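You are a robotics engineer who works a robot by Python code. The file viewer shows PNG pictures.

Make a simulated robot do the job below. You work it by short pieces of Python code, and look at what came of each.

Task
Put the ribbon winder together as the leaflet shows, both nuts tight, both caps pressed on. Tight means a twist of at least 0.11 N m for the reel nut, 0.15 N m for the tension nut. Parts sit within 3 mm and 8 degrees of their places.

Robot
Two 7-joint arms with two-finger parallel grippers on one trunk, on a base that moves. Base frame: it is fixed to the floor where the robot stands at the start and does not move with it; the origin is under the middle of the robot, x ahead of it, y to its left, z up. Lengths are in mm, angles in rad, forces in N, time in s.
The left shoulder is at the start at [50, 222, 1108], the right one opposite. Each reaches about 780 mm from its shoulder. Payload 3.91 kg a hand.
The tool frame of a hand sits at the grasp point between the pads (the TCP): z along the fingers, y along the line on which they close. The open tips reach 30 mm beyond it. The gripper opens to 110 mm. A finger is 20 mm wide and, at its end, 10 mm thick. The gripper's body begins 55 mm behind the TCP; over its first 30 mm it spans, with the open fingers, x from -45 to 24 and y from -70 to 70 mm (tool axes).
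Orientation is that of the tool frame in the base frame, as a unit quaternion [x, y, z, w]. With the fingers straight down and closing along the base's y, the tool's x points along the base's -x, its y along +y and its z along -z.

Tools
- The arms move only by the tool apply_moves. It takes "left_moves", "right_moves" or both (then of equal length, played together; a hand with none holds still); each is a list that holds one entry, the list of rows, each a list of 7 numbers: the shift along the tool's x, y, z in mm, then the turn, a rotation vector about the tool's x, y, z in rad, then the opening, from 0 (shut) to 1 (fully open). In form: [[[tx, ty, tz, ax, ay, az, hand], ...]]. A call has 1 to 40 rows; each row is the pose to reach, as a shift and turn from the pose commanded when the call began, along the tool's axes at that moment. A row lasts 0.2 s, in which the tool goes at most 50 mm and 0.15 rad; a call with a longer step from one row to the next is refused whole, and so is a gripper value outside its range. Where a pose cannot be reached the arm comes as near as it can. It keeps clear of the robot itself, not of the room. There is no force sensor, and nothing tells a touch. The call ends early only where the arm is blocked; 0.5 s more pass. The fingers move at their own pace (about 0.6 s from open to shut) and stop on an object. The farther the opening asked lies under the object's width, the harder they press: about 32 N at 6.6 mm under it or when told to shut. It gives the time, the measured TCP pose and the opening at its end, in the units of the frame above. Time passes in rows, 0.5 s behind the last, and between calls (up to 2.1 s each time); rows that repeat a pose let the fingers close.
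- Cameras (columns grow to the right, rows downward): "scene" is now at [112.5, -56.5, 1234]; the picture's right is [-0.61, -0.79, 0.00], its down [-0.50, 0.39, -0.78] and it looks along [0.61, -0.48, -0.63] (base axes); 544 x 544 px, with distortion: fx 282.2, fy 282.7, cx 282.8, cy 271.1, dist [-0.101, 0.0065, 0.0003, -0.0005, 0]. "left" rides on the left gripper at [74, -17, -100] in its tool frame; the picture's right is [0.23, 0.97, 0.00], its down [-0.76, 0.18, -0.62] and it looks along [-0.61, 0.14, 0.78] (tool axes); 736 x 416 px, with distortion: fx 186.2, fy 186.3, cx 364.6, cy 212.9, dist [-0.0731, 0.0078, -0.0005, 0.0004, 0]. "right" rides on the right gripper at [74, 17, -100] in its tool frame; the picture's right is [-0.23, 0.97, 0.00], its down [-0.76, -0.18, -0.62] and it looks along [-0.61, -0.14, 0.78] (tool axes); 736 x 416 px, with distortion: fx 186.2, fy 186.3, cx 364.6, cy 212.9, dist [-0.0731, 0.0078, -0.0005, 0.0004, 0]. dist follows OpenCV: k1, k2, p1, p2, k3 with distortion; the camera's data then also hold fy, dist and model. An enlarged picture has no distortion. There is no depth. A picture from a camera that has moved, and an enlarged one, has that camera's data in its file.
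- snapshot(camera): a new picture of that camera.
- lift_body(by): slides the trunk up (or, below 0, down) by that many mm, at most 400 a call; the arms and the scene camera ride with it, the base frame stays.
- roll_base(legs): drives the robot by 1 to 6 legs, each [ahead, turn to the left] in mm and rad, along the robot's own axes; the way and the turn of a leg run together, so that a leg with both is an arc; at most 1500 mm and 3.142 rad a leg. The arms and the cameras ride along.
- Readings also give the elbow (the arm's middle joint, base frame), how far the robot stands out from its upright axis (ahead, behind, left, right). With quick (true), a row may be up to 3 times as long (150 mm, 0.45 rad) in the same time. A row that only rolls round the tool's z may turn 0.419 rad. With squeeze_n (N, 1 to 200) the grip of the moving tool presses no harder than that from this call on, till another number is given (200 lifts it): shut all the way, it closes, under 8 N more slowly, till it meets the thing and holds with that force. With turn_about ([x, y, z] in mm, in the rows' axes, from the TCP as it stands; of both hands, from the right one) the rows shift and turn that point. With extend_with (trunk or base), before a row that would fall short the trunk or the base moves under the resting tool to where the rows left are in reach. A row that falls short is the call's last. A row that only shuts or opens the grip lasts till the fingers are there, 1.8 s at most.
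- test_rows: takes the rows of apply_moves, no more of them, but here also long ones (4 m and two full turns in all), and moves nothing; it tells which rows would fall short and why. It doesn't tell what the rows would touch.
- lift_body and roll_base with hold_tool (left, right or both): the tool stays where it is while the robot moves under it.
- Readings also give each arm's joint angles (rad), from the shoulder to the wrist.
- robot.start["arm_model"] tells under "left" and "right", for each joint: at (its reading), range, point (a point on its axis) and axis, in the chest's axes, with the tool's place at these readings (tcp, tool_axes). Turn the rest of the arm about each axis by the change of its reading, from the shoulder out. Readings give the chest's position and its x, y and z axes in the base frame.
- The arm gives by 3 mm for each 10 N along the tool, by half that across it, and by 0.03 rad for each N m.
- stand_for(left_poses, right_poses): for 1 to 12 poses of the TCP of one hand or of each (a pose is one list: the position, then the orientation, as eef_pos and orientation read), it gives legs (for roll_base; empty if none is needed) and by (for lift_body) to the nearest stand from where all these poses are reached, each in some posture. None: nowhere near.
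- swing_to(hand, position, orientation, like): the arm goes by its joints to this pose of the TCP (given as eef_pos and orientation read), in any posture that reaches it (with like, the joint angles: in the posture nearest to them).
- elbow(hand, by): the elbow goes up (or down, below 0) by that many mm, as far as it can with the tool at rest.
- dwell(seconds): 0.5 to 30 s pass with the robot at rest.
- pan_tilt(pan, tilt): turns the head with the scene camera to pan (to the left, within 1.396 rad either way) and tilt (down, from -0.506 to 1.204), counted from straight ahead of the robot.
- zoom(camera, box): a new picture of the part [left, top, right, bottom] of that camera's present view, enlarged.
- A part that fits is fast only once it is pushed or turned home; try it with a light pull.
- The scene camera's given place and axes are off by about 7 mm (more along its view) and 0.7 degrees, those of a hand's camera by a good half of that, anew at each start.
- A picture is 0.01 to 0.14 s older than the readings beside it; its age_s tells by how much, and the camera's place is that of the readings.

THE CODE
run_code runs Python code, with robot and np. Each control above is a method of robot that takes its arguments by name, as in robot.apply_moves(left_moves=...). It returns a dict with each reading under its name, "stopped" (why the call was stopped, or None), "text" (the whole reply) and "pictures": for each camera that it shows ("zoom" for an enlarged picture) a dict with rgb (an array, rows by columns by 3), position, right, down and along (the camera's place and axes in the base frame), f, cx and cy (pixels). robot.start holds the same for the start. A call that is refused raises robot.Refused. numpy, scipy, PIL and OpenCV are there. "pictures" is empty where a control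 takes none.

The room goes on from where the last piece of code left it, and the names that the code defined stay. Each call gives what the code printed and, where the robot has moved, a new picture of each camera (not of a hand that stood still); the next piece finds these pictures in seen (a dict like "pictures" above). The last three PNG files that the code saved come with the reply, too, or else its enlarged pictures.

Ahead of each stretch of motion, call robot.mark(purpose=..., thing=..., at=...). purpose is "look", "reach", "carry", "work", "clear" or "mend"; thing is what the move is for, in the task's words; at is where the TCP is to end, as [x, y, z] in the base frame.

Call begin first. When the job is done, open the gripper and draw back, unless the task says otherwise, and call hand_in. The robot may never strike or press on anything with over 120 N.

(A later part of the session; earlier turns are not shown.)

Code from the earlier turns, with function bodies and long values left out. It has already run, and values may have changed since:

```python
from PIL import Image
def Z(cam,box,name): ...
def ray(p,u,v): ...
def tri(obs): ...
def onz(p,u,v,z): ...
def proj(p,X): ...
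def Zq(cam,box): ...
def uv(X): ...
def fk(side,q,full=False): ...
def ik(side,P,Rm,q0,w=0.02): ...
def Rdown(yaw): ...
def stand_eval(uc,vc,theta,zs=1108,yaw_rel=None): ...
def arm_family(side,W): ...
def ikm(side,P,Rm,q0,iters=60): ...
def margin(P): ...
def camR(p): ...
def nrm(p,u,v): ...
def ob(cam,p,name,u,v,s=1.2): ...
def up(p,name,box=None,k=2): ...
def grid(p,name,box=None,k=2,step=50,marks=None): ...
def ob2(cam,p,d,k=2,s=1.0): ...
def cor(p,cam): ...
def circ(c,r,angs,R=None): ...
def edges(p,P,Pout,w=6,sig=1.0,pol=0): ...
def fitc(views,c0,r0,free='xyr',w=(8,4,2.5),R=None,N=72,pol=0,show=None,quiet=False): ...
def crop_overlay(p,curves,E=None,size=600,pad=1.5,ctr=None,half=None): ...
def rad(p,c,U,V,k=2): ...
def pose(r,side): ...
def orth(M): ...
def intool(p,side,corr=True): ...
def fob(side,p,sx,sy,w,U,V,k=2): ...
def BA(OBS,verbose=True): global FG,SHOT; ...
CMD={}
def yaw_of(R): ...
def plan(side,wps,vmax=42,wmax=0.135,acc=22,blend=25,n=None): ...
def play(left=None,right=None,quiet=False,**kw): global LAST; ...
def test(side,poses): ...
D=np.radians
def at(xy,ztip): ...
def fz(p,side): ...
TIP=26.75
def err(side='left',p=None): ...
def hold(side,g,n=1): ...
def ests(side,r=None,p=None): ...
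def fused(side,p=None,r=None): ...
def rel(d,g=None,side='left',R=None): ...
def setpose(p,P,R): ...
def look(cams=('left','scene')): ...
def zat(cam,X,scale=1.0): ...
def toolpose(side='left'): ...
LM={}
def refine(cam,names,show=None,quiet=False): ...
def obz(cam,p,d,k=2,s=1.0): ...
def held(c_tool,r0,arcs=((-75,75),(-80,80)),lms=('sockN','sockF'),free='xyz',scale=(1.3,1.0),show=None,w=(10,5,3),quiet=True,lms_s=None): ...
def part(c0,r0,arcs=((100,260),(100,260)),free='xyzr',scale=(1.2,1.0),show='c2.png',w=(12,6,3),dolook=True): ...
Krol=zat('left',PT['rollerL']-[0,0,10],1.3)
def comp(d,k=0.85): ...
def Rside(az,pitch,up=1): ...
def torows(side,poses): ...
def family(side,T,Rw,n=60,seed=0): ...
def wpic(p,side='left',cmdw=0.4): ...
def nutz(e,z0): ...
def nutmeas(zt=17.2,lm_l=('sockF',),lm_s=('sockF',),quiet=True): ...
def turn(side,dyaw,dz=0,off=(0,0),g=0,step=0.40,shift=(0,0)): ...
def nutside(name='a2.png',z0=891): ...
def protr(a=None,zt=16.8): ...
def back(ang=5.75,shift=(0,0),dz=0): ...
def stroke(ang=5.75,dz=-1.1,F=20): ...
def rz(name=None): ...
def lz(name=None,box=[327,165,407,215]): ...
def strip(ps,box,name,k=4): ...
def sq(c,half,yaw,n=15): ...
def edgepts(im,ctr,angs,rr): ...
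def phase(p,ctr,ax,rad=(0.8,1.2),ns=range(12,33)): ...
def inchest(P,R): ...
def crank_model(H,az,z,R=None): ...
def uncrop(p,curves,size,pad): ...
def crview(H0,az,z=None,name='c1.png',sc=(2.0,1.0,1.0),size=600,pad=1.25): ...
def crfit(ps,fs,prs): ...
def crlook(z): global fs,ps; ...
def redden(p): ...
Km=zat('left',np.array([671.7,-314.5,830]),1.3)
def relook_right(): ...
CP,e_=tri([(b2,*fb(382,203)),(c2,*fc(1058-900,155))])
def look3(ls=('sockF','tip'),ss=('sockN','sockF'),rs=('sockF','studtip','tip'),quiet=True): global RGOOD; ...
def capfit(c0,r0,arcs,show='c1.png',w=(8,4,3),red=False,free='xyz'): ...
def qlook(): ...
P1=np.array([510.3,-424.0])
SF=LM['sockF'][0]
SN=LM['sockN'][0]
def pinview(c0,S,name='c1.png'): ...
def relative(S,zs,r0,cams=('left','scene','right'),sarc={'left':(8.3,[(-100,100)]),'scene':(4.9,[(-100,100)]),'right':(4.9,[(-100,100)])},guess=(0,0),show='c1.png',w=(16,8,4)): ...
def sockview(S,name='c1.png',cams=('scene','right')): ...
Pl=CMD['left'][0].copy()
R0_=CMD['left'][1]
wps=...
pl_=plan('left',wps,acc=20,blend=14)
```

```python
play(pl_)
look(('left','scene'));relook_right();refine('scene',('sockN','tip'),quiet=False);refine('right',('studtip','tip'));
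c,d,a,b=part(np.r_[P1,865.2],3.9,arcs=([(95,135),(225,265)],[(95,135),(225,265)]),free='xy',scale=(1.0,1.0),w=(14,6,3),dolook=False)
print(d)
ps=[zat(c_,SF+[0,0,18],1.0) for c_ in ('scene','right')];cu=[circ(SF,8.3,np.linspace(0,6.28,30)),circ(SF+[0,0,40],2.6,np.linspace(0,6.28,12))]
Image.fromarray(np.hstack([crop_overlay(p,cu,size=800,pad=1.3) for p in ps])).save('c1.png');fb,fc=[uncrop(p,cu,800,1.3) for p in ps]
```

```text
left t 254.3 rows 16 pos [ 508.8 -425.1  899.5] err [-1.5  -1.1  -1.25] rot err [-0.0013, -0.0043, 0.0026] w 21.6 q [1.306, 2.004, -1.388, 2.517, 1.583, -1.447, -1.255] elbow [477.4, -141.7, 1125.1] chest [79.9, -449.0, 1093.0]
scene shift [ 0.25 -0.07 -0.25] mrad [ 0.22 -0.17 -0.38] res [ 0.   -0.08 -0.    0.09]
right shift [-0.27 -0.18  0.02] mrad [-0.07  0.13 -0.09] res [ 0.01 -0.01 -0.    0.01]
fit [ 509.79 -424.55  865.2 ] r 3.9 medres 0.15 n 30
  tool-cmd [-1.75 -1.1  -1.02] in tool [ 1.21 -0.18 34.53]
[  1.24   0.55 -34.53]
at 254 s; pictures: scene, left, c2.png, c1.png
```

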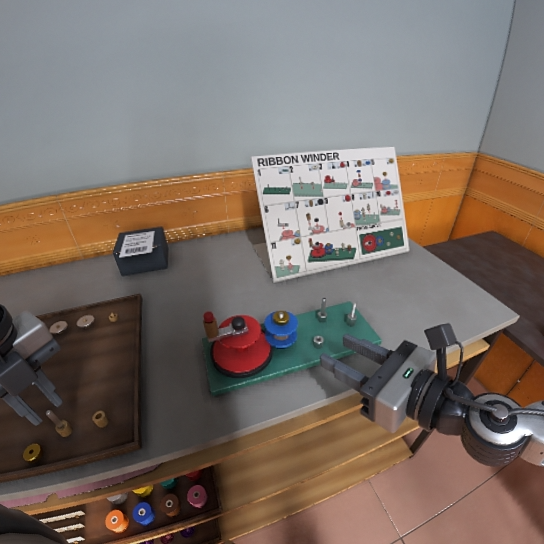

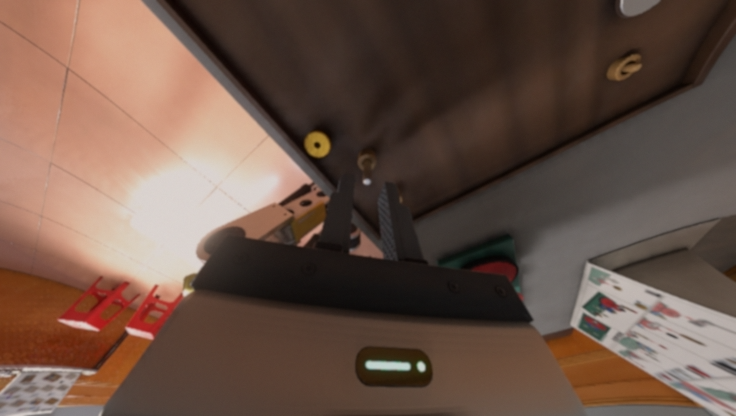

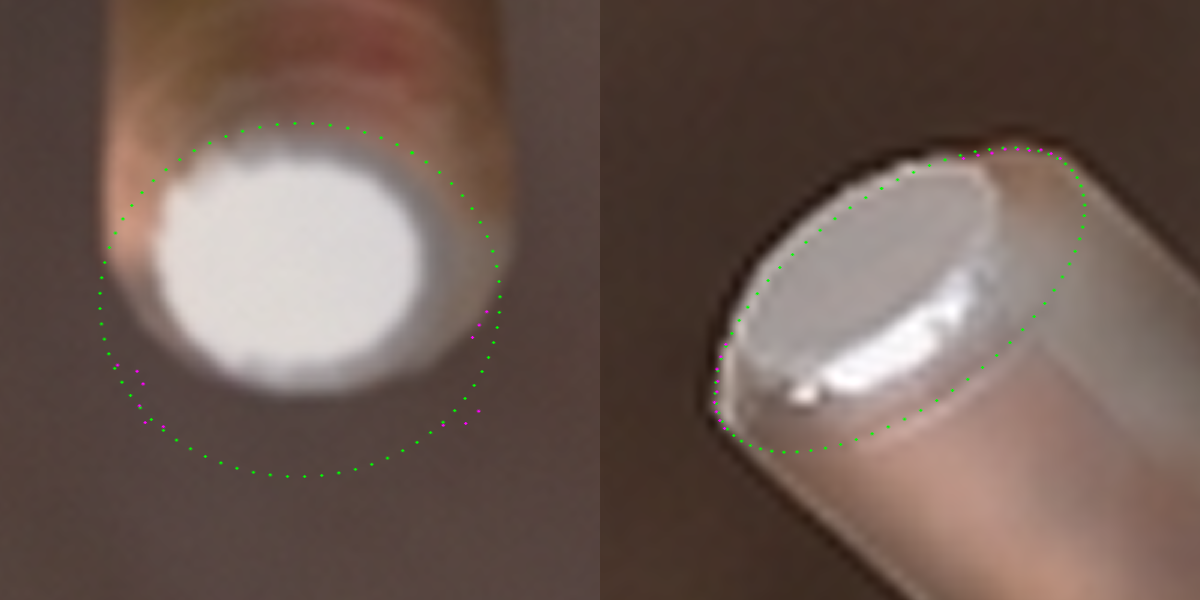

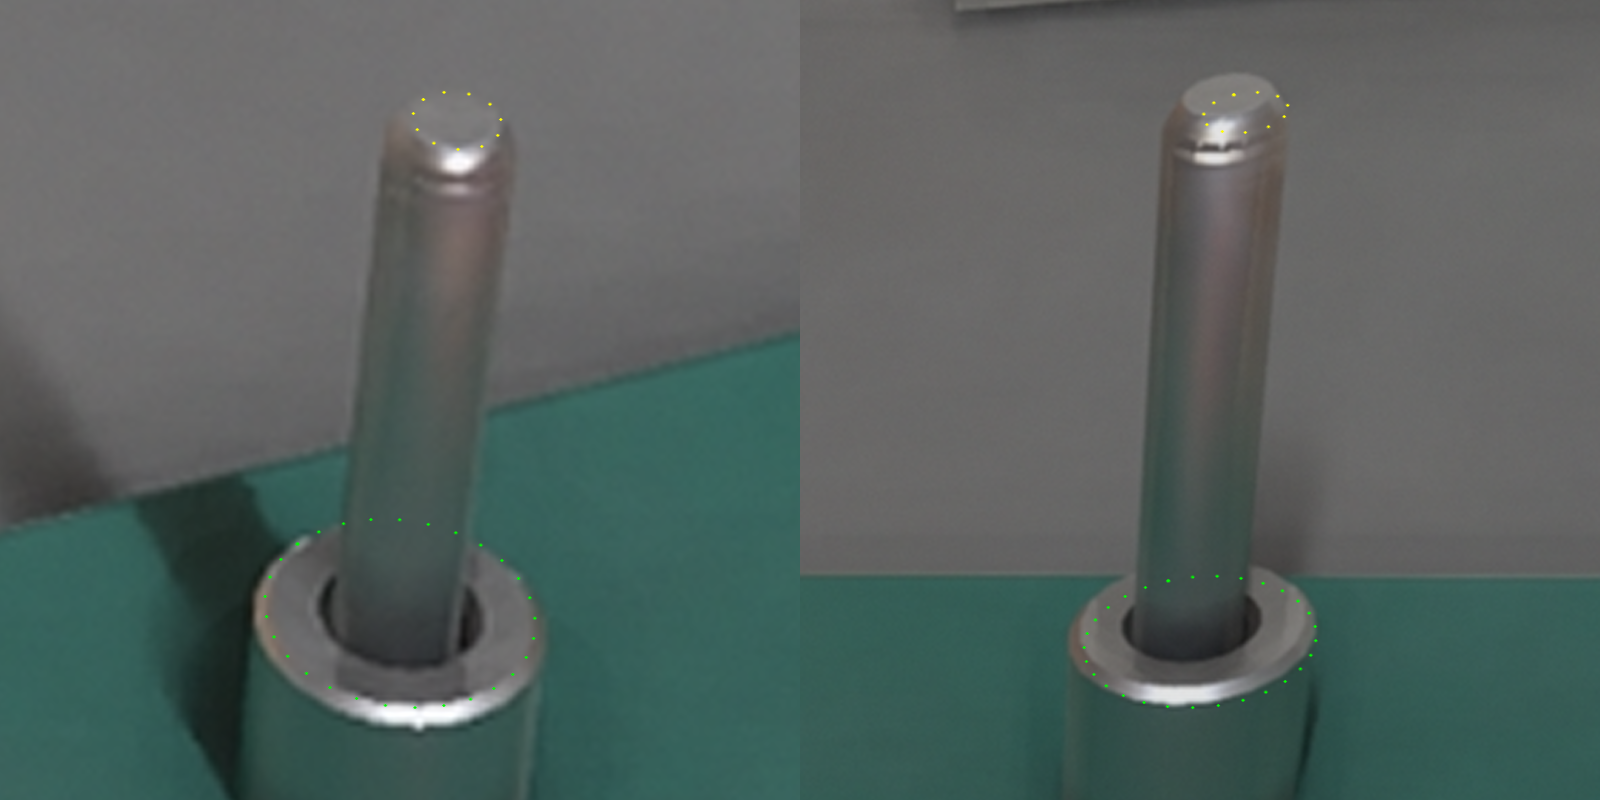

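```python
G=at(P1+[1.0,0.4],847.8)
play(plan('left',[(G,CMD['left'][1],.17)],vmax=14))
look(('left',));P,R=toolpose();a=zat('left',np.r_[P1,866],1.0)
c,r=fitc([(a,[(95,265)])],np.r_[510.3,-424.4,865.2],3.9,'xy',w=(14,6,3),show='c2.png');pt=R.T@(c-P);print(pt)
if abs(pt[1])<1.2 and abs(pt[0])<3:
    play(hold('left',0.0),squeeze_n=30)
    robot.mark(purpose='carry',thing='second guide pin',at=at(SN[:2],858).tolist())
    tg=SN[:2]-(Rdown(D(-54))@[pt[0],0,0])[:2]
    wps=[(G+[0,0,45],Rdown(D(20)),0),(at((545,-590),940),Rdown(D(-4)),0),(at((510,-765),945),Rdown(D(-30)),0),(at((425,-835),935),Rdown(D(-45)),0),(at(tg+[3,0],912),Rdown(D(-54)),0),(at(tg,876),Rdown(D(-54)),0)]
    pl_=plan('left',wps,acc=16,blend=18);print(len(pl_),[np.round(p[0]-[0,0,TIP]).tolist() for p in pl_]);test('left',pl_)
```

```text
left t 255.2 rows 3 pos [ 508.8 -423.8  874.3] err [-2.5  -0.2  -0.25] rot err [0.0007, -0.0039, 0.0026] w 18.6 q [1.253, 1.99, -1.471, 2.503, 1.489, -1.354, -1.246] elbow [481.2, -145.9, 1128.1] chest [79.9, -448.9, 1093.0]
fit [ 510.82 -424.57  865.2 ] r 3.9 medres 0.54 n 24
[0.9  1.12 9.01]
left t 255.8 rows 1 pos [ 508.9 -423.9  874.5] err [-2.4  -0.3  -0.05] rot err [-0.0013, -0.0043, 0.0026] w 6.2 q [1.253, 1.99, -1.471, 2.503, 1.489, -1.354, -1.246] elbow [481.2, -145.9, 1128.1] chest [79.9, -449.0, 1093.0]
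18 [[511.0, -424.0, 855.0], [511.0, -424.0, 878.0], [516.0, -445.0, 899.0], [523.0, -482.0, 909.0], [531.0, -519.0, 920.0], [538.0, -556.0, 930.0], [543.0, -593.0, 939.0], [537.0, -632.0, 941.0], [529.0, -670.0, 942.0], [521.0, -709.0, 943.0], [514.0, -747.0, 944.0], [494.0, -778.0, 943.0], [463.0, -803.0, 940.0], [433.0, -828.0, 936.0], [399.0, -829.0, 924.0], [372.0, -822.0, 905.0], [369.0, -822.0, 883.0], [368.0, -822.0, 876.0]]
18 every row is in reach
at 256 s; pictures: scene, left, c2.png
```

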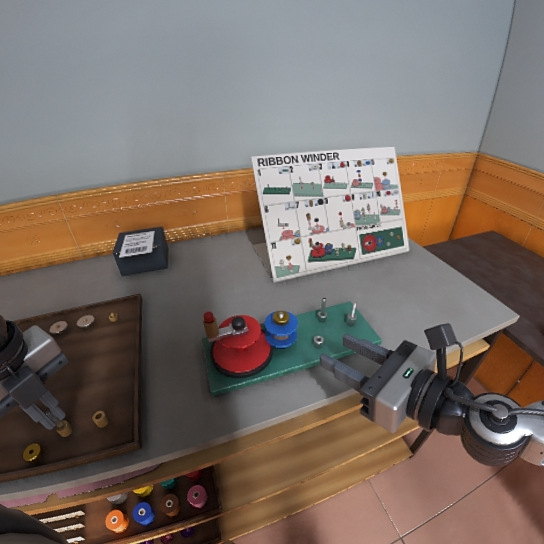

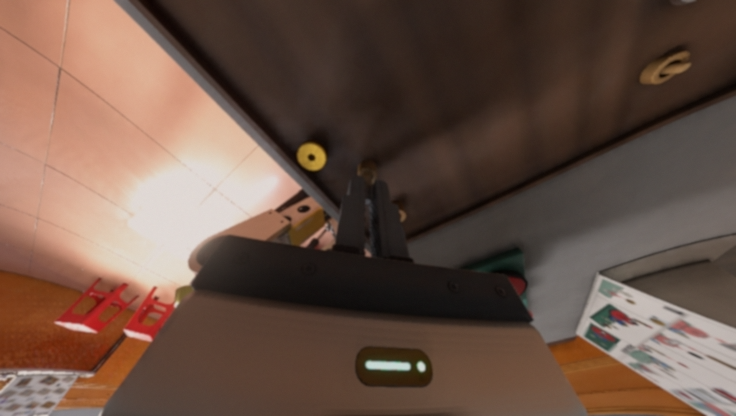

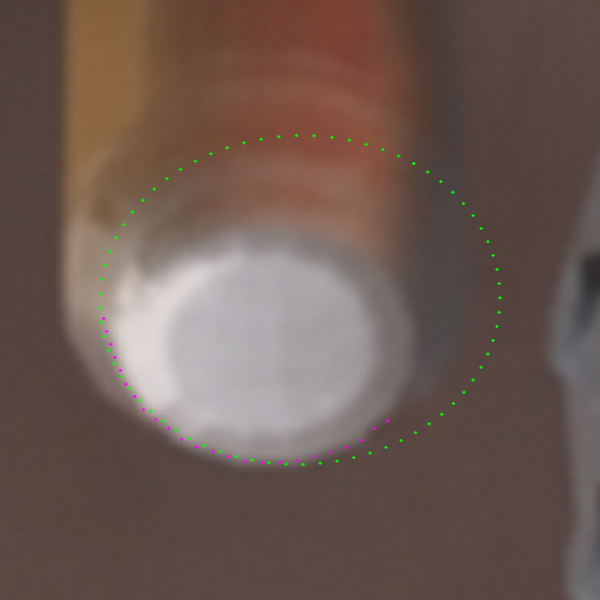

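```python
play(pl_)
SARC={'left':(8.3,[(-100,100)]),'scene':(4.9,[(-100,100)]),'right':(4.9,[(-100,100)])}
look(('left','scene'));relook_right();refine('right',('studtip','tip'))
cs,ps=relative(SN,(10,20),3.9,w=(30,10,4))
```

```text
left t 259.8 rows 18 pos [ 368.3 -822.   902.2] err [-0.03 -0.18 -0.55] rot err [0.0018, -0.0009, 0.0044] w 6.2 q [1.424, 0.33, -1.379, 1.504, 1.419, -1.707, -1.915] elbow [510.2, -575.0, 1055.8] chest [79.2, -448.9, 1096.9]
right shift [-0.01 -0.14  0.02] mrad [-0.08  0.15 -0.22] res [ 0.   -0.02 -0.    0.02]
left [-0.4   0.72  0.  ] scene [-0.3  -0.23  0.  ] right [ 0.28 -2.21  0.  ] 
z 10 [ 0.46 -1.18]
z 20 [-2.84  1.15]
at 260 s; pictures: scene, left, c1.png
```

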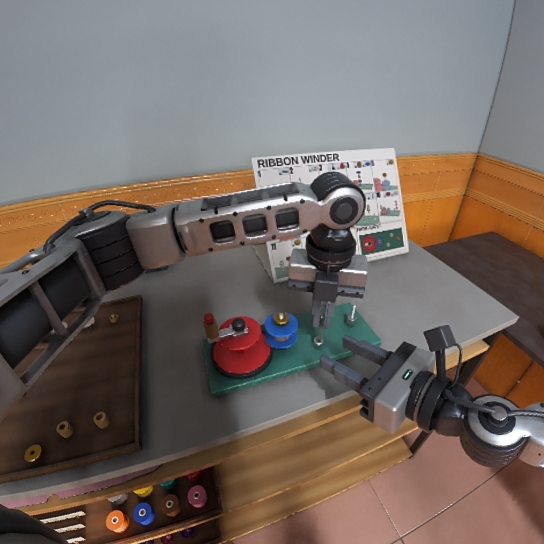

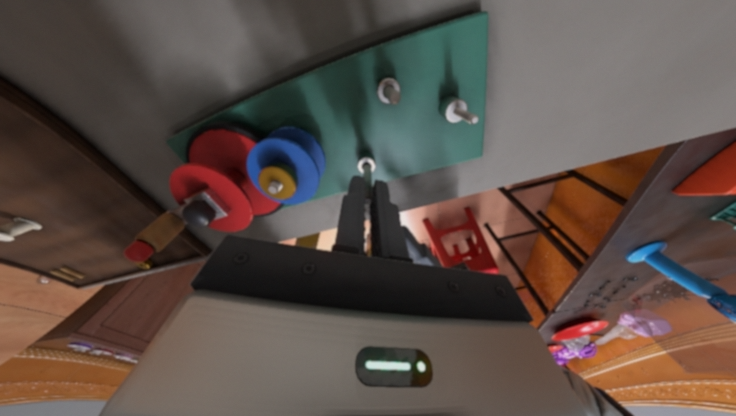

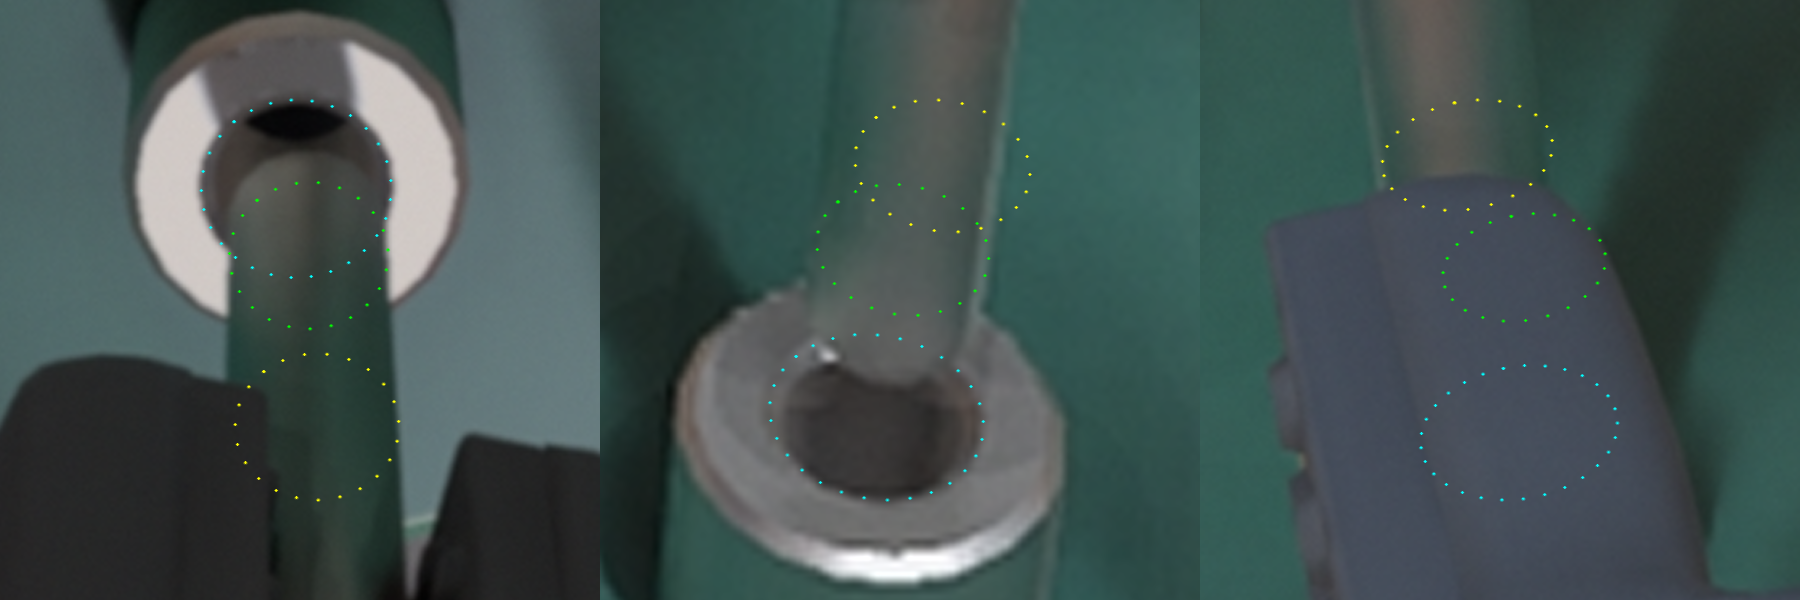

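```python
r=play([rel((0,0.6,-2)),rel((0,0.6,-4.5)),rel((0,0.6,-8))])
look(('left','scene'))
cs,ps=relative(SN,(8,),3.9,cams=('left','scene'),w=(10,4))
```

```text
left t 260.7 rows 3 pos [ 368.2 -823.3  895.5] err [-0.13 -2.08  0.75] rot err [0.0053, -0.0027, 0.0044] w 6.2 q [1.41, 0.33, -1.386, 1.504, 1.41, -1.695, -1.915] elbow [510.7, -574.4, 1053.5] chest [79.3, -448.8, 1096.9]
left [-0.31  0.43  0.  ] scene [-0.33  0.01  0.  ] 
z 8 [ 0.37 -0.7 ]
at 261 s; pictures: scene, left, c1.png
```

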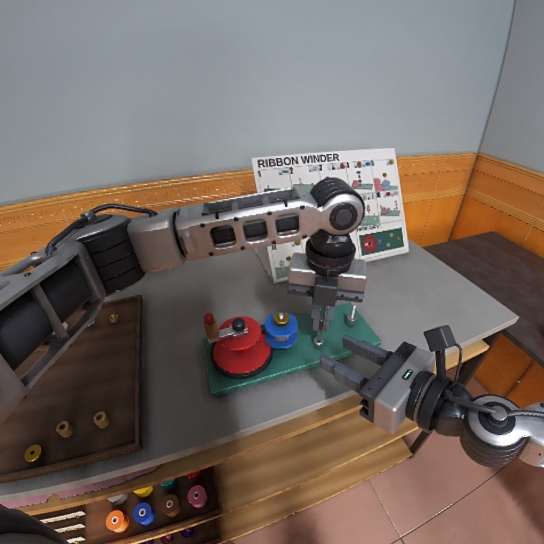

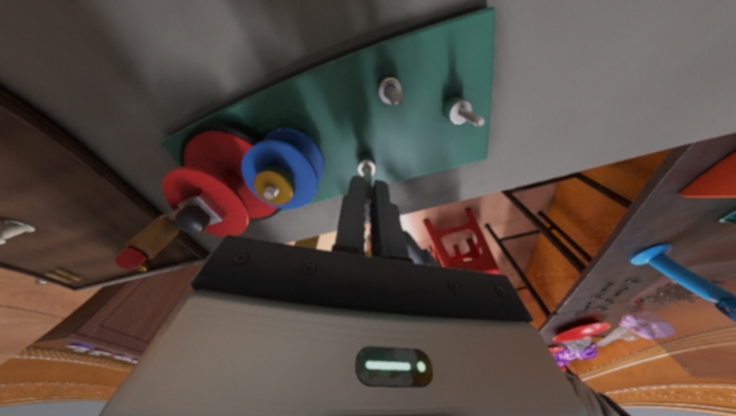

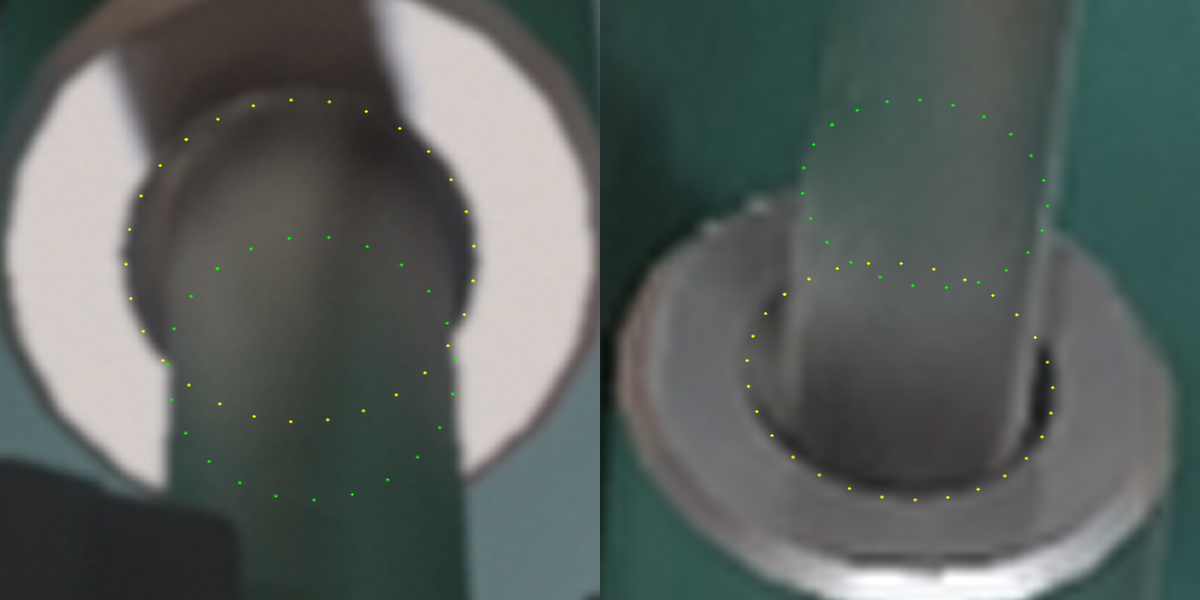

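```python
r=play([rel((0,0.2,-3)),rel((0,0.3,-7)),rel((0,0.3,-11)),rel((0,0.3,-14))])
zb=pose(r,'left')[0][2]
if zb<885.2:
    robot.mark(purpose='work',thing='second guide pin',at=(CMD['left'][0]+[0,0,-7]).tolist())
    play([rel((0,0,-3.5)),rel((0,0,-7))])
sA=sockview(SN,cams=('scene',))
rm0=np.array([671.5,-314.5,841.2])
rm,r=fitc([(Km,[(100,260)]),(Krol,[(100,260)])][:1],rm0,13.8,'xyr',w=(14,6,3),show='c2.png')
```

```text
left t 261.7 rows 4 pos [ 368.3 -822.1  883. ] err [-0.03 -1.18  2.25] rot err [0.0018, -0.0009, 0.0044] w 6.2 q [1.389, 0.332, -1.398, 1.504, 1.389, -1.674, -1.916] elbow [511.5, -574.5, 1049.4] chest [79.2, -448.8, 1097.0]
left t 262.3 rows 2 pos [ 368.2 -822.   882.9] err [-0.13 -1.08  9.15] rot err [-0.0009, -0.0063, 0.0044] w 6.2 q [1.386, 0.332, -1.398, 1.503, 1.386, -1.672, -1.918] elbow [511.5, -574.5, 1049.4] chest [78.8, -447.6, 1097.5]
fit [ 671.58 -314.58  841.2 ] r 12.82 medres 0.01 n 33
at 262 s; pictures: scene, left, c1.png, c2.png
```

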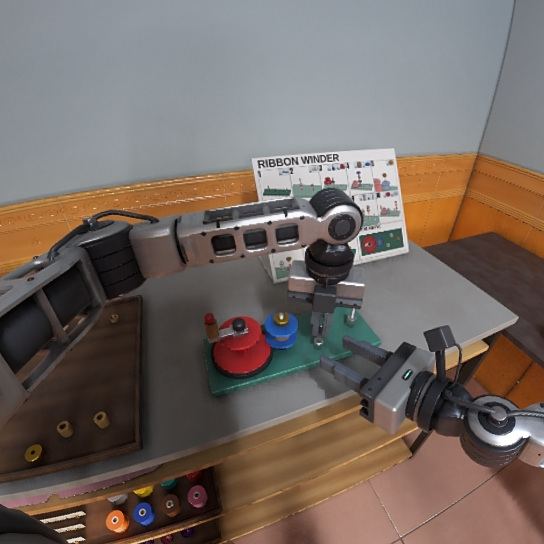

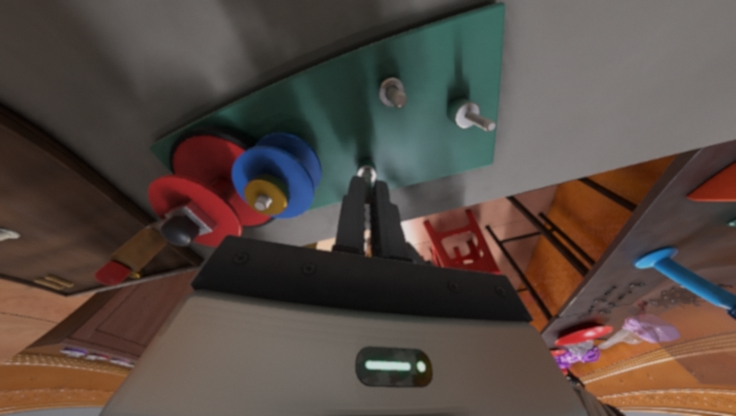

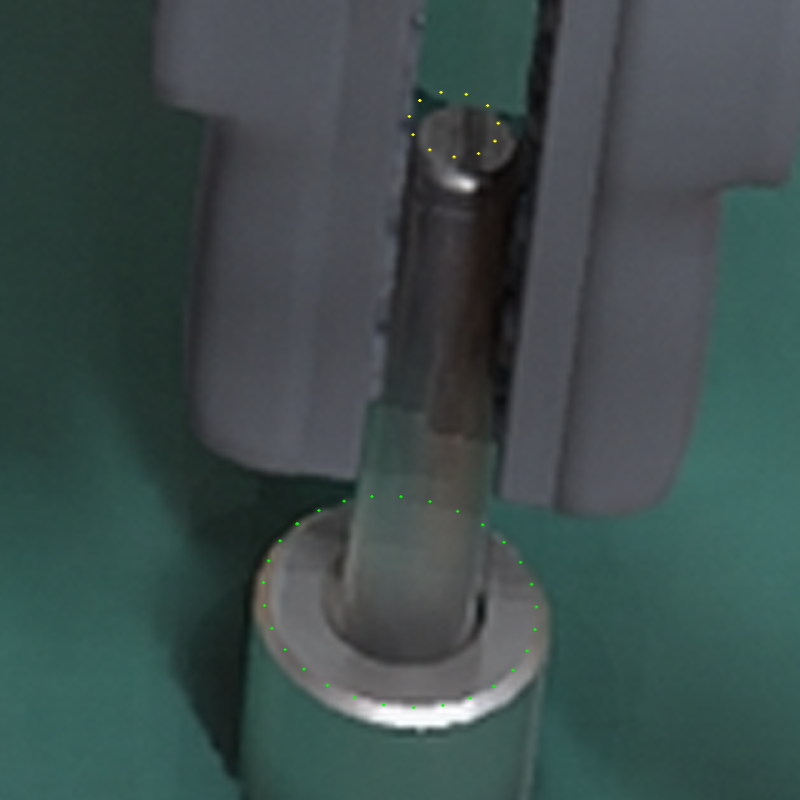

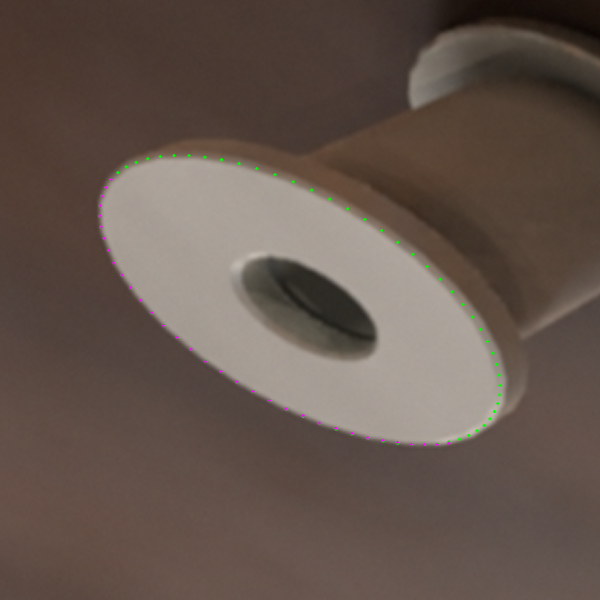

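```python
RM=np.array([671.6,-314.6])
Pl=CMD['left'][0].copy();R0_=CMD['left'][1]
robot.mark(purpose='clear',thing='second guide pin',at=at(SN[:2],905).tolist())
play([rel((0,0,4.5)),rel((0,0,8)),rel((0,0,8),.16)],quiet=True)
robot.mark(purpose='reach',thing='first white roller',at=at(RM,812).tolist())
wps=[(at(Pl[:2],925),R0_,.18),(at((455,-790),945),Rdown(D(-40)),.22),(at((545,-680),945),Rdown(D(-20)),.28),(at(RM+[-8,-16],885),Rdown(D(19)),.34),(at(RM,850),Rdown(D(20)),.34)]
pl_=plan('left',wps,acc=20,blend=14);print(len(pl_),[np.round(p[0]-[0,0,TIP]).tolist() for p in pl_])
play(pl_)
look(('left',));P,R=toolpose();a=zat('left',np.r_[RM,835],1.2)
c,r=fitc([(a,[(100,260)]),(Km,[(100,260)])],np.r_[RM,841.2],12.9,'xyzr',w=(14,6,3),show='c2.png');print(P-CMD['left'][0],c-P)
look(('scene',));relook_right();refine('scene',('tip','disc2f'));refine('right',('studtip','tip'))
cu=[circ(SF+[0,0,40],2.6,np.linspace(0,6.28,12)),circ(SF,8.3,np.linspace(0,6.28,30))]
ps=[zat(c_,SF+[0,0,18],1.0) for c_ in ('scene','right')]
cuN=[circ(SN+[0,0,40],2.6,np.linspace(0,6.28,12)),circ(SN,8.3,np.linspace(0,6.28,30))]
psN=[zat(c_,SN+[0,0,18],1.0) for c_ in ('scene','right')]
Image.fromarray(np.hstack([crop_overlay(p,cu,size=450,pad=1.2) for p in ps]+[crop_overlay(p,cuN,size=450,pad=1.2) for p in psN])).save('c1.png')
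```

```text
20 [[368.0, -821.0, 865.0], [368.0, -821.0, 893.0], [377.0, -818.0, 926.0], [413.0, -805.0, 935.0], [450.0, -791.0, 944.0], [477.0, -763.0, 945.0], [502.0, -732.0, 945.0], [528.0, -701.0, 945.0], [549.0, -668.0, 943.0], [562.0, -630.0, 936.0], [575.0, -593.0, 930.0], [587.0, -555.0, 924.0], [600.0, -517.0, 917.0], [613.0, -480.0, 911.0], [626.0, -442.0, 904.0], [638.0, -405.0, 898.0], [651.0, -367.0, 891.0], [663.0, -332.0, 882.0], [670.0, -318.0, 859.0], [672.0, -315.0, 850.0]]
left t 267.7 rows 20 pos [ 670.4 -315.3  877.7] err [-1.2  -0.7   0.95] rot err [-0.0003, 0.002, 0.0026] w 37.6 q [1.428, 2.072, -1.6, 1.862, 1.595, -1.403, -1.991] elbow [456.3, -126.7, 1118.4] chest [79.7, -449.3, 1099.8]
fit [ 671.92 -314.45  841.52] r 12.34 medres 0.52 n 66
[-0.98 -1.01  1.54] [  1.3    1.16 -36.77]
scene shift [ 0.2  -0.01 -0.09] mrad [ 0.17 -0.07 -0.01] res [-0.03  0.14  0.02 -0.14]
right shift [-0.02 -0.02 -0.23] mrad [-0.15  0.11 -0.18] res [ 0.   -0.01  0.    0.02]
at 268 s; pictures: scene, left, c2.png, c1.png
```

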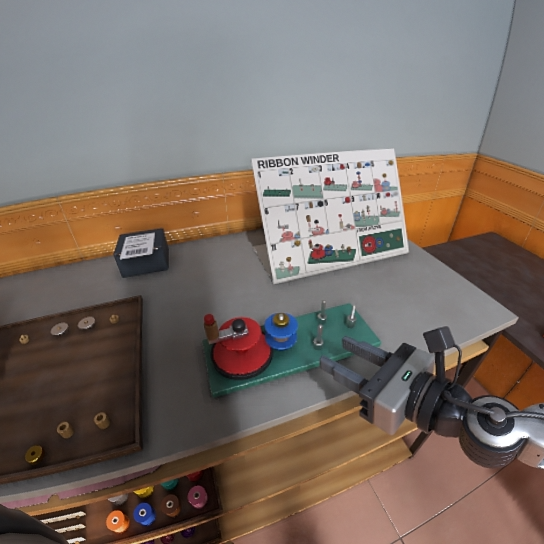

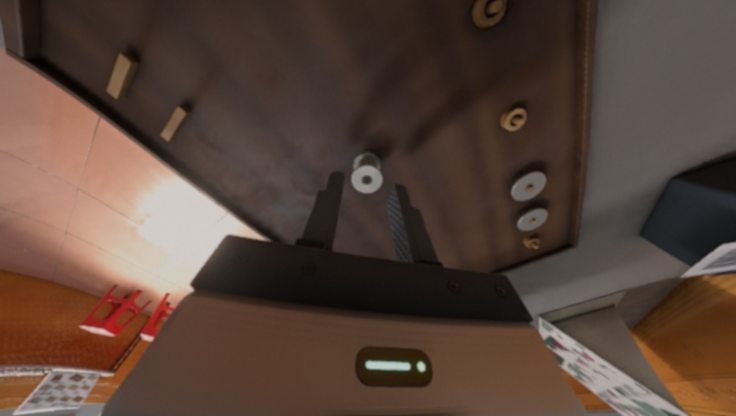

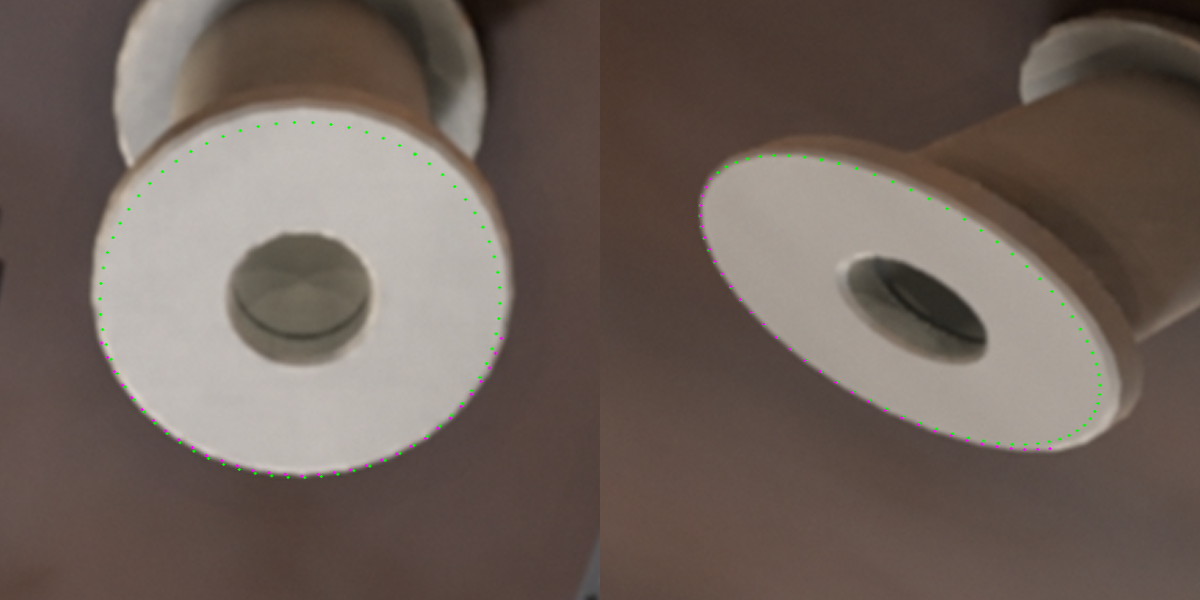

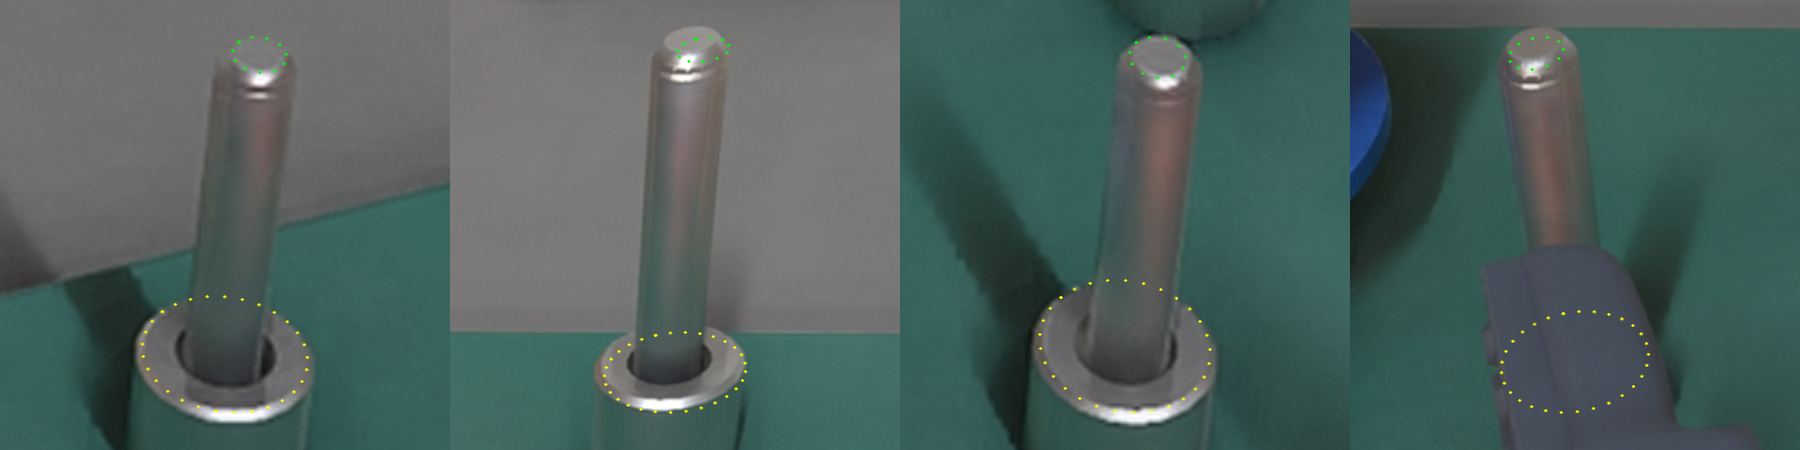

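```python
PF=SF+[0,0.25,40];PN=SN+[0,-0.15,40.1]
LM['pinF']=(PF,2.65,[(100,260)]);LM['pinN']=(PN,2.65,[(100,260)])
G=at((672.4,-314.0),811.2)
play(plan('left',[(G,CMD['left'][1],.32)],vmax=16))
play(hold('left',0.0),squeeze_n=20)
robot.mark(purpose='carry',thing='first white roller',at=at(SF[:2],835.5).tolist())
wps=[(G+[0,0,45],Rdown(D(20)),0),(at((585,-590),910),Rdown(D(-8)),0),(at((520,-780),915),Rdown(D(-35)),0),(at(PF[:2]+[8,6],908),Rdown(D(-53)),0),(at(PF[:2],880),Rdown(D(-54)),0)]
pl_=plan('left',wps,acc=16,blend=18);print(len(pl_),[np.round(p[0]-[0,0,TIP]).tolist() for p in pl_[8:]])
print('handle',min(np.linalg.norm(p[0][:2]-CP[:2]) for p in pl_))
play(pl_)
look(('left','scene'));relook_right();refine('scene',('tip','pinN'),quiet=False);refine('right',('studtip','tip','pinN'));refine('left',('studtip',))
P,R=toolpose();print(P-CMD['left'][0]);c0=P+R@[0,0,27.5]
ps=[zat(c,c0+[0,0,8],1.0) for c in ('left','scene','right')]
cu=[circ(c0,12.9,np.linspace(0,6.28,48)),circ(PF,2.6,np.linspace(0,6.28,16)),circ(c0+[0,0,30],12.9,np.linspace(0,6.28,48))]
Image.fromarray(np.hstack([crop_overlay(p,cu,size=600,pad=1.3) for p in ps])).save('c1.png');print(c0-PF)
```

```text
left t 268.8 rows 4 pos [ 671.6 -313.9  837.5] err [-0.8   0.1  -0.45] rot err [-0.0003, 0.002, 0.0006] w 35.7 q [1.401, 2.039, -1.719, 1.831, 1.571, -1.264, -1.991] elbow [466.8, -128.1, 1117.1] chest [79.5, -449.3, 1099.9]
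left t 269.5 rows 1 pos [ 671.6 -314.   837.6] err [-0.8   0.   -0.35] rot err [0.0, 0.0, 0.0006] w 23.9 q [1.401, 2.04, -1.719, 1.834, 1.569, -1.262, -1.988] elbow [466.8, -128.1, 1117.1] chest [79.5, -449.3, 1099.9]
20 [[592.0, -566.0, 905.0], [580.0, -605.0, 910.0], [567.0, -643.0, 911.0], [554.0, -682.0, 912.0], [540.0, -720.0, 913.0], [527.0, -759.0, 914.0], [506.0, -792.0, 914.0], [475.0, -818.0, 912.0], [444.0, -845.0, 910.0], [416.0, -869.0, 906.0], [408.0, -875.0, 887.0], [406.0, -877.0, 880.0]]
handle 89.60135323936801
left t 274.0 rows 20 pos [ 408.8 -877.1  907.1] err [ 2.86 -0.23  0.35] rot err [-0.0018, 0.0009, -0.0] w 23.7 q [1.47, 0.218, -1.422, 1.134, 1.428, -1.641, -2.166] elbow [486.3, -599.3, 1079.4] chest [79.2, -448.6, 1105.6]
scene shift [ 0.37 -0.08 -0.23] mrad [ 0.06 -0.22  0.05] res [ 0.06  0.01 -0.06 -0.01]
right shift [-0.17 -0.23 -0.06] mrad [ 0.21 -0.21 -0.74] res [-0.07 -0.12 -0.07 -0.1   0.2   0.76]
left shift [ 0.69  0.08 -0.52] mrad [ 0.16 -0.13 -0.07] res [-0.01 -0.01]
[ 2.9   0.   -0.29]
[ 2.87 -0.04  4.42]
at 274 s; pictures: scene, left, c1.png
```

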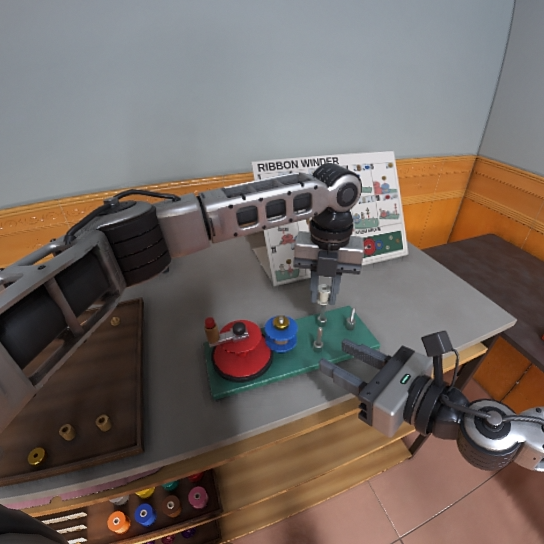

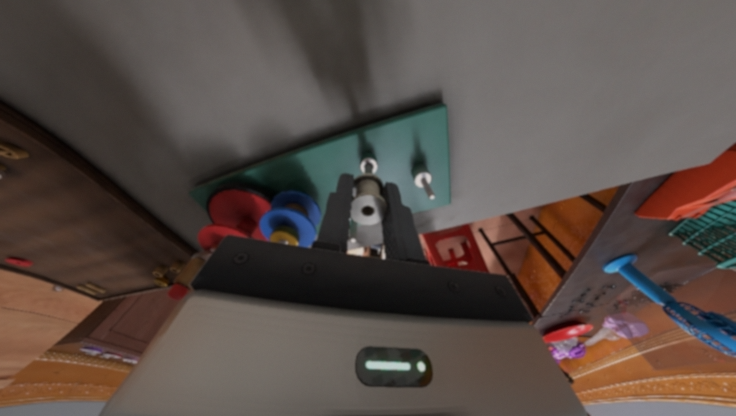

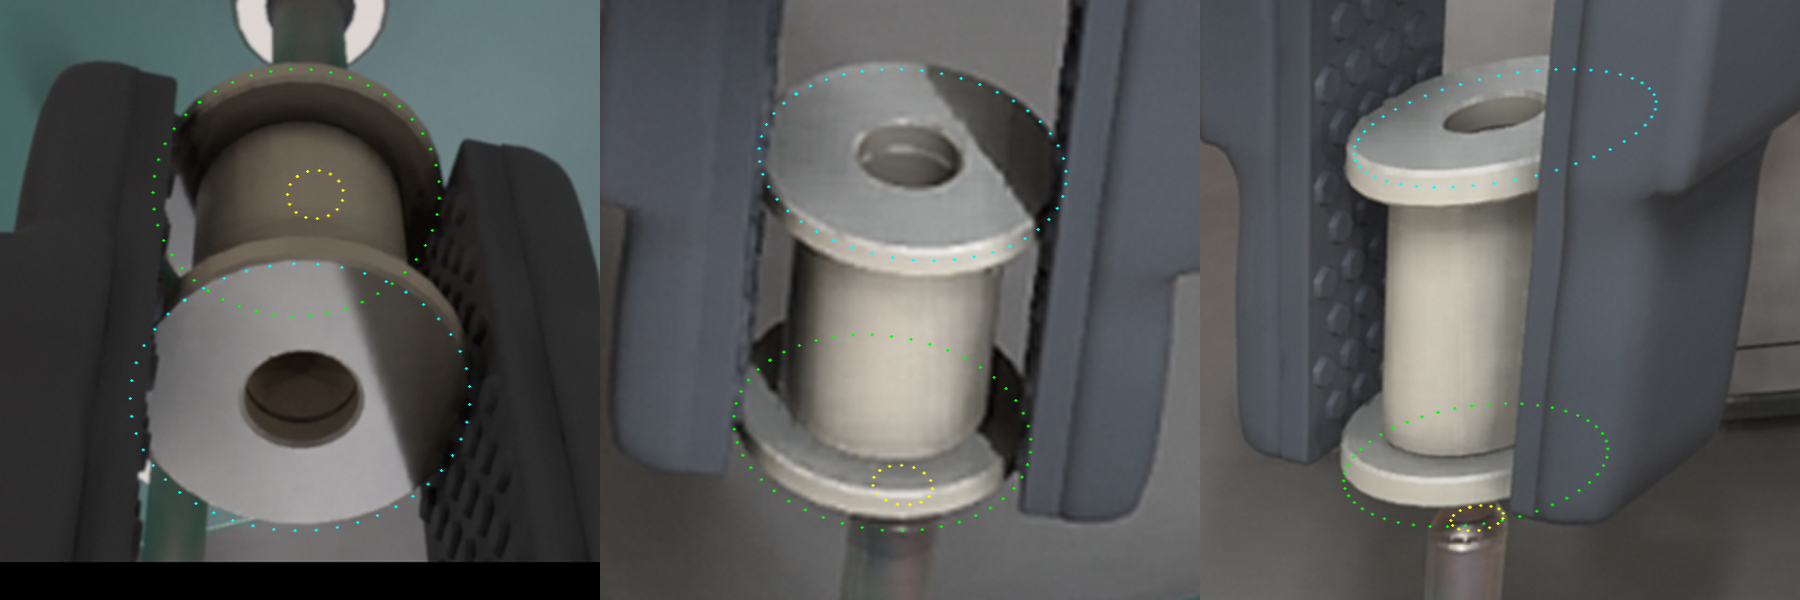

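```python
def rollerfit(ps,c0,T):
    ct,r=fitc([(ps[0],None),(ps[1],[(-100,100)])],c0+[0,0,30.3],4.5,'xyzr',w=(10,5,3),show='c2.png')
    cb,r=fitc([(ps[0],[(-50,50)]),(ps[1],[(-60,60)])],ct-[0,0,29.8],12.8,'xyz',w=(8,4,3),show='c1.png')
    print('top',ct-T,'bottom',cb-T);return ct,cb
ct,cb=rollerfit(ps,c0+[0.3,0,0.3],PF)
```

```text
fit [ 409.28 -877.49  909.33] r 4.66 medres 0.26 n 113
fit [ 409.47 -877.66  879.53] r 12.8 medres 0.23 n 45
top [ 3.34 -0.62 34.79] bottom [ 3.53 -0.79  4.99]
at 274 s; pictures: c2.png, c1.png
```

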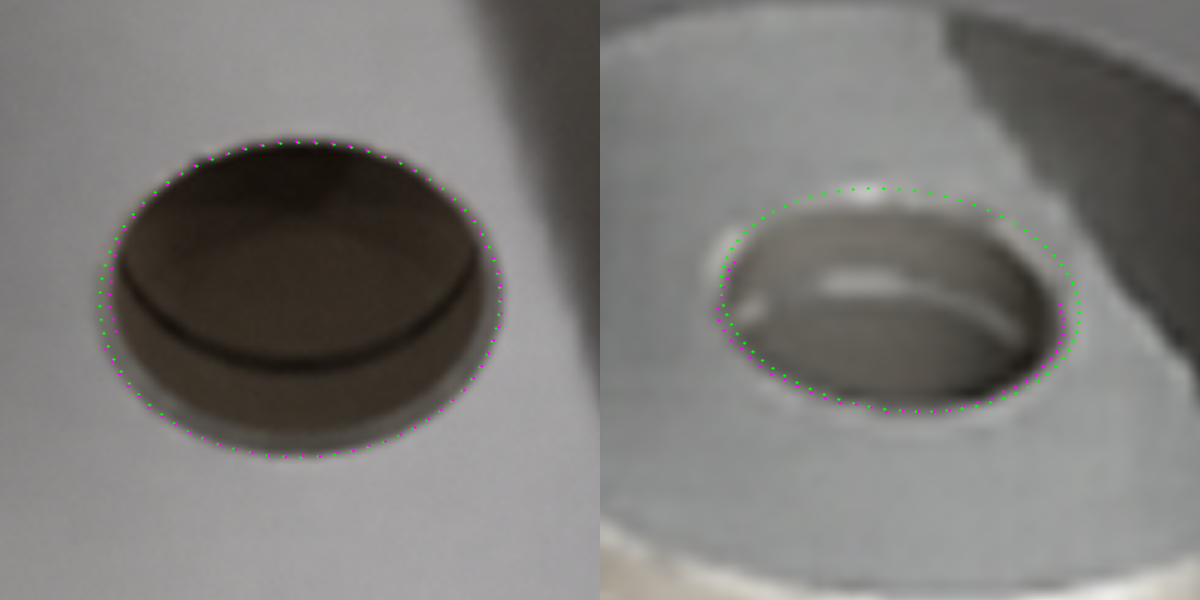

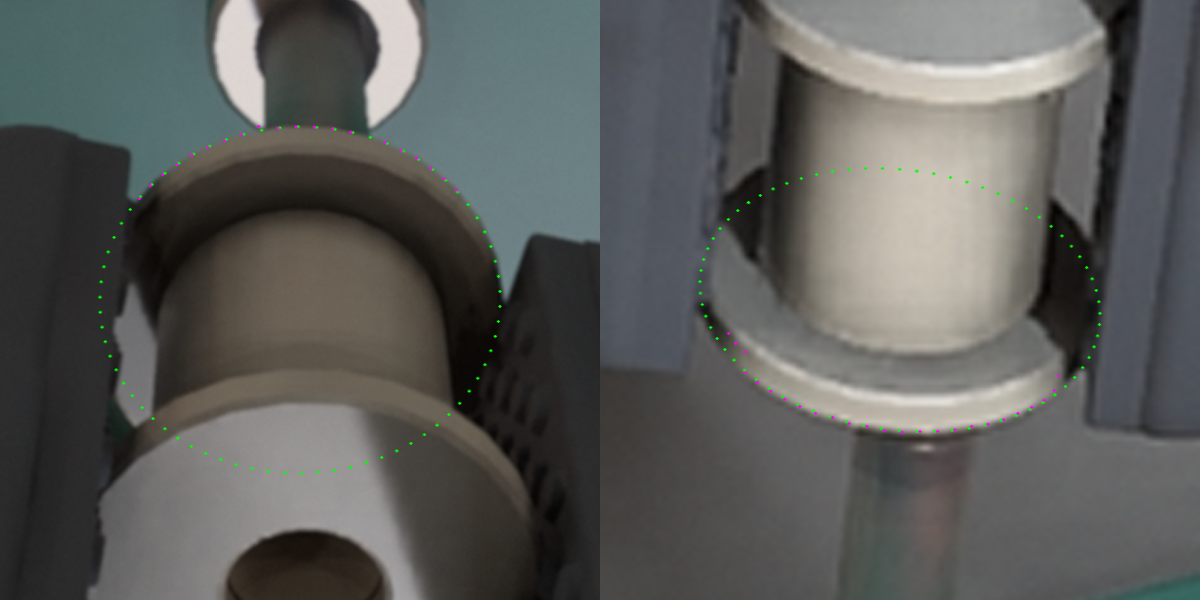

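```python
play([rel((-2.0,0.5,-1.2)),rel((-2.0,0.5,-2.8))])
def rlook(T,c0,ss,ls):
    look(('left','scene'));refine('scene',ss,quiet=True);refine('left',ls,quiet=True)
    ps=[zat(c,c0+[0,0,12],1.0) for c in ('left','scene')]
    return rollerfit(ps,c0,T)
LM['sockFn']=(SF,8.3,[(-100,100)]);LM['sockNn']=(SN,8.3,[(-100,100)])
ct,cb=rlook(PF,cb+[-3,0.6,-3],('tip','pinN'),('studtip','sockFn'))
```

```text
left t 274.7 rows 2 pos [ 406.1 -876.6  903.8] err [ 2.16 -0.23 -0.15] rot err [-0.0018, 0.0009, -0.0] w 23.7 q [1.463, 0.216, -1.424, 1.143, 1.424, -1.637, -2.155] elbow [488.9, -601.9, 1077.3] chest [79.1, -448.7, 1105.6]
fit [ 406.29 -876.98  906.43] r 4.66 medres 0.28 n 113
fit [ 406.48 -877.15  876.58] r 12.8 medres 0.22 n 46
top [ 0.35 -0.11 31.89] bottom [ 0.54 -0.28  2.04]
at 275 s; pictures: scene, left, c2.png, c1.png
```

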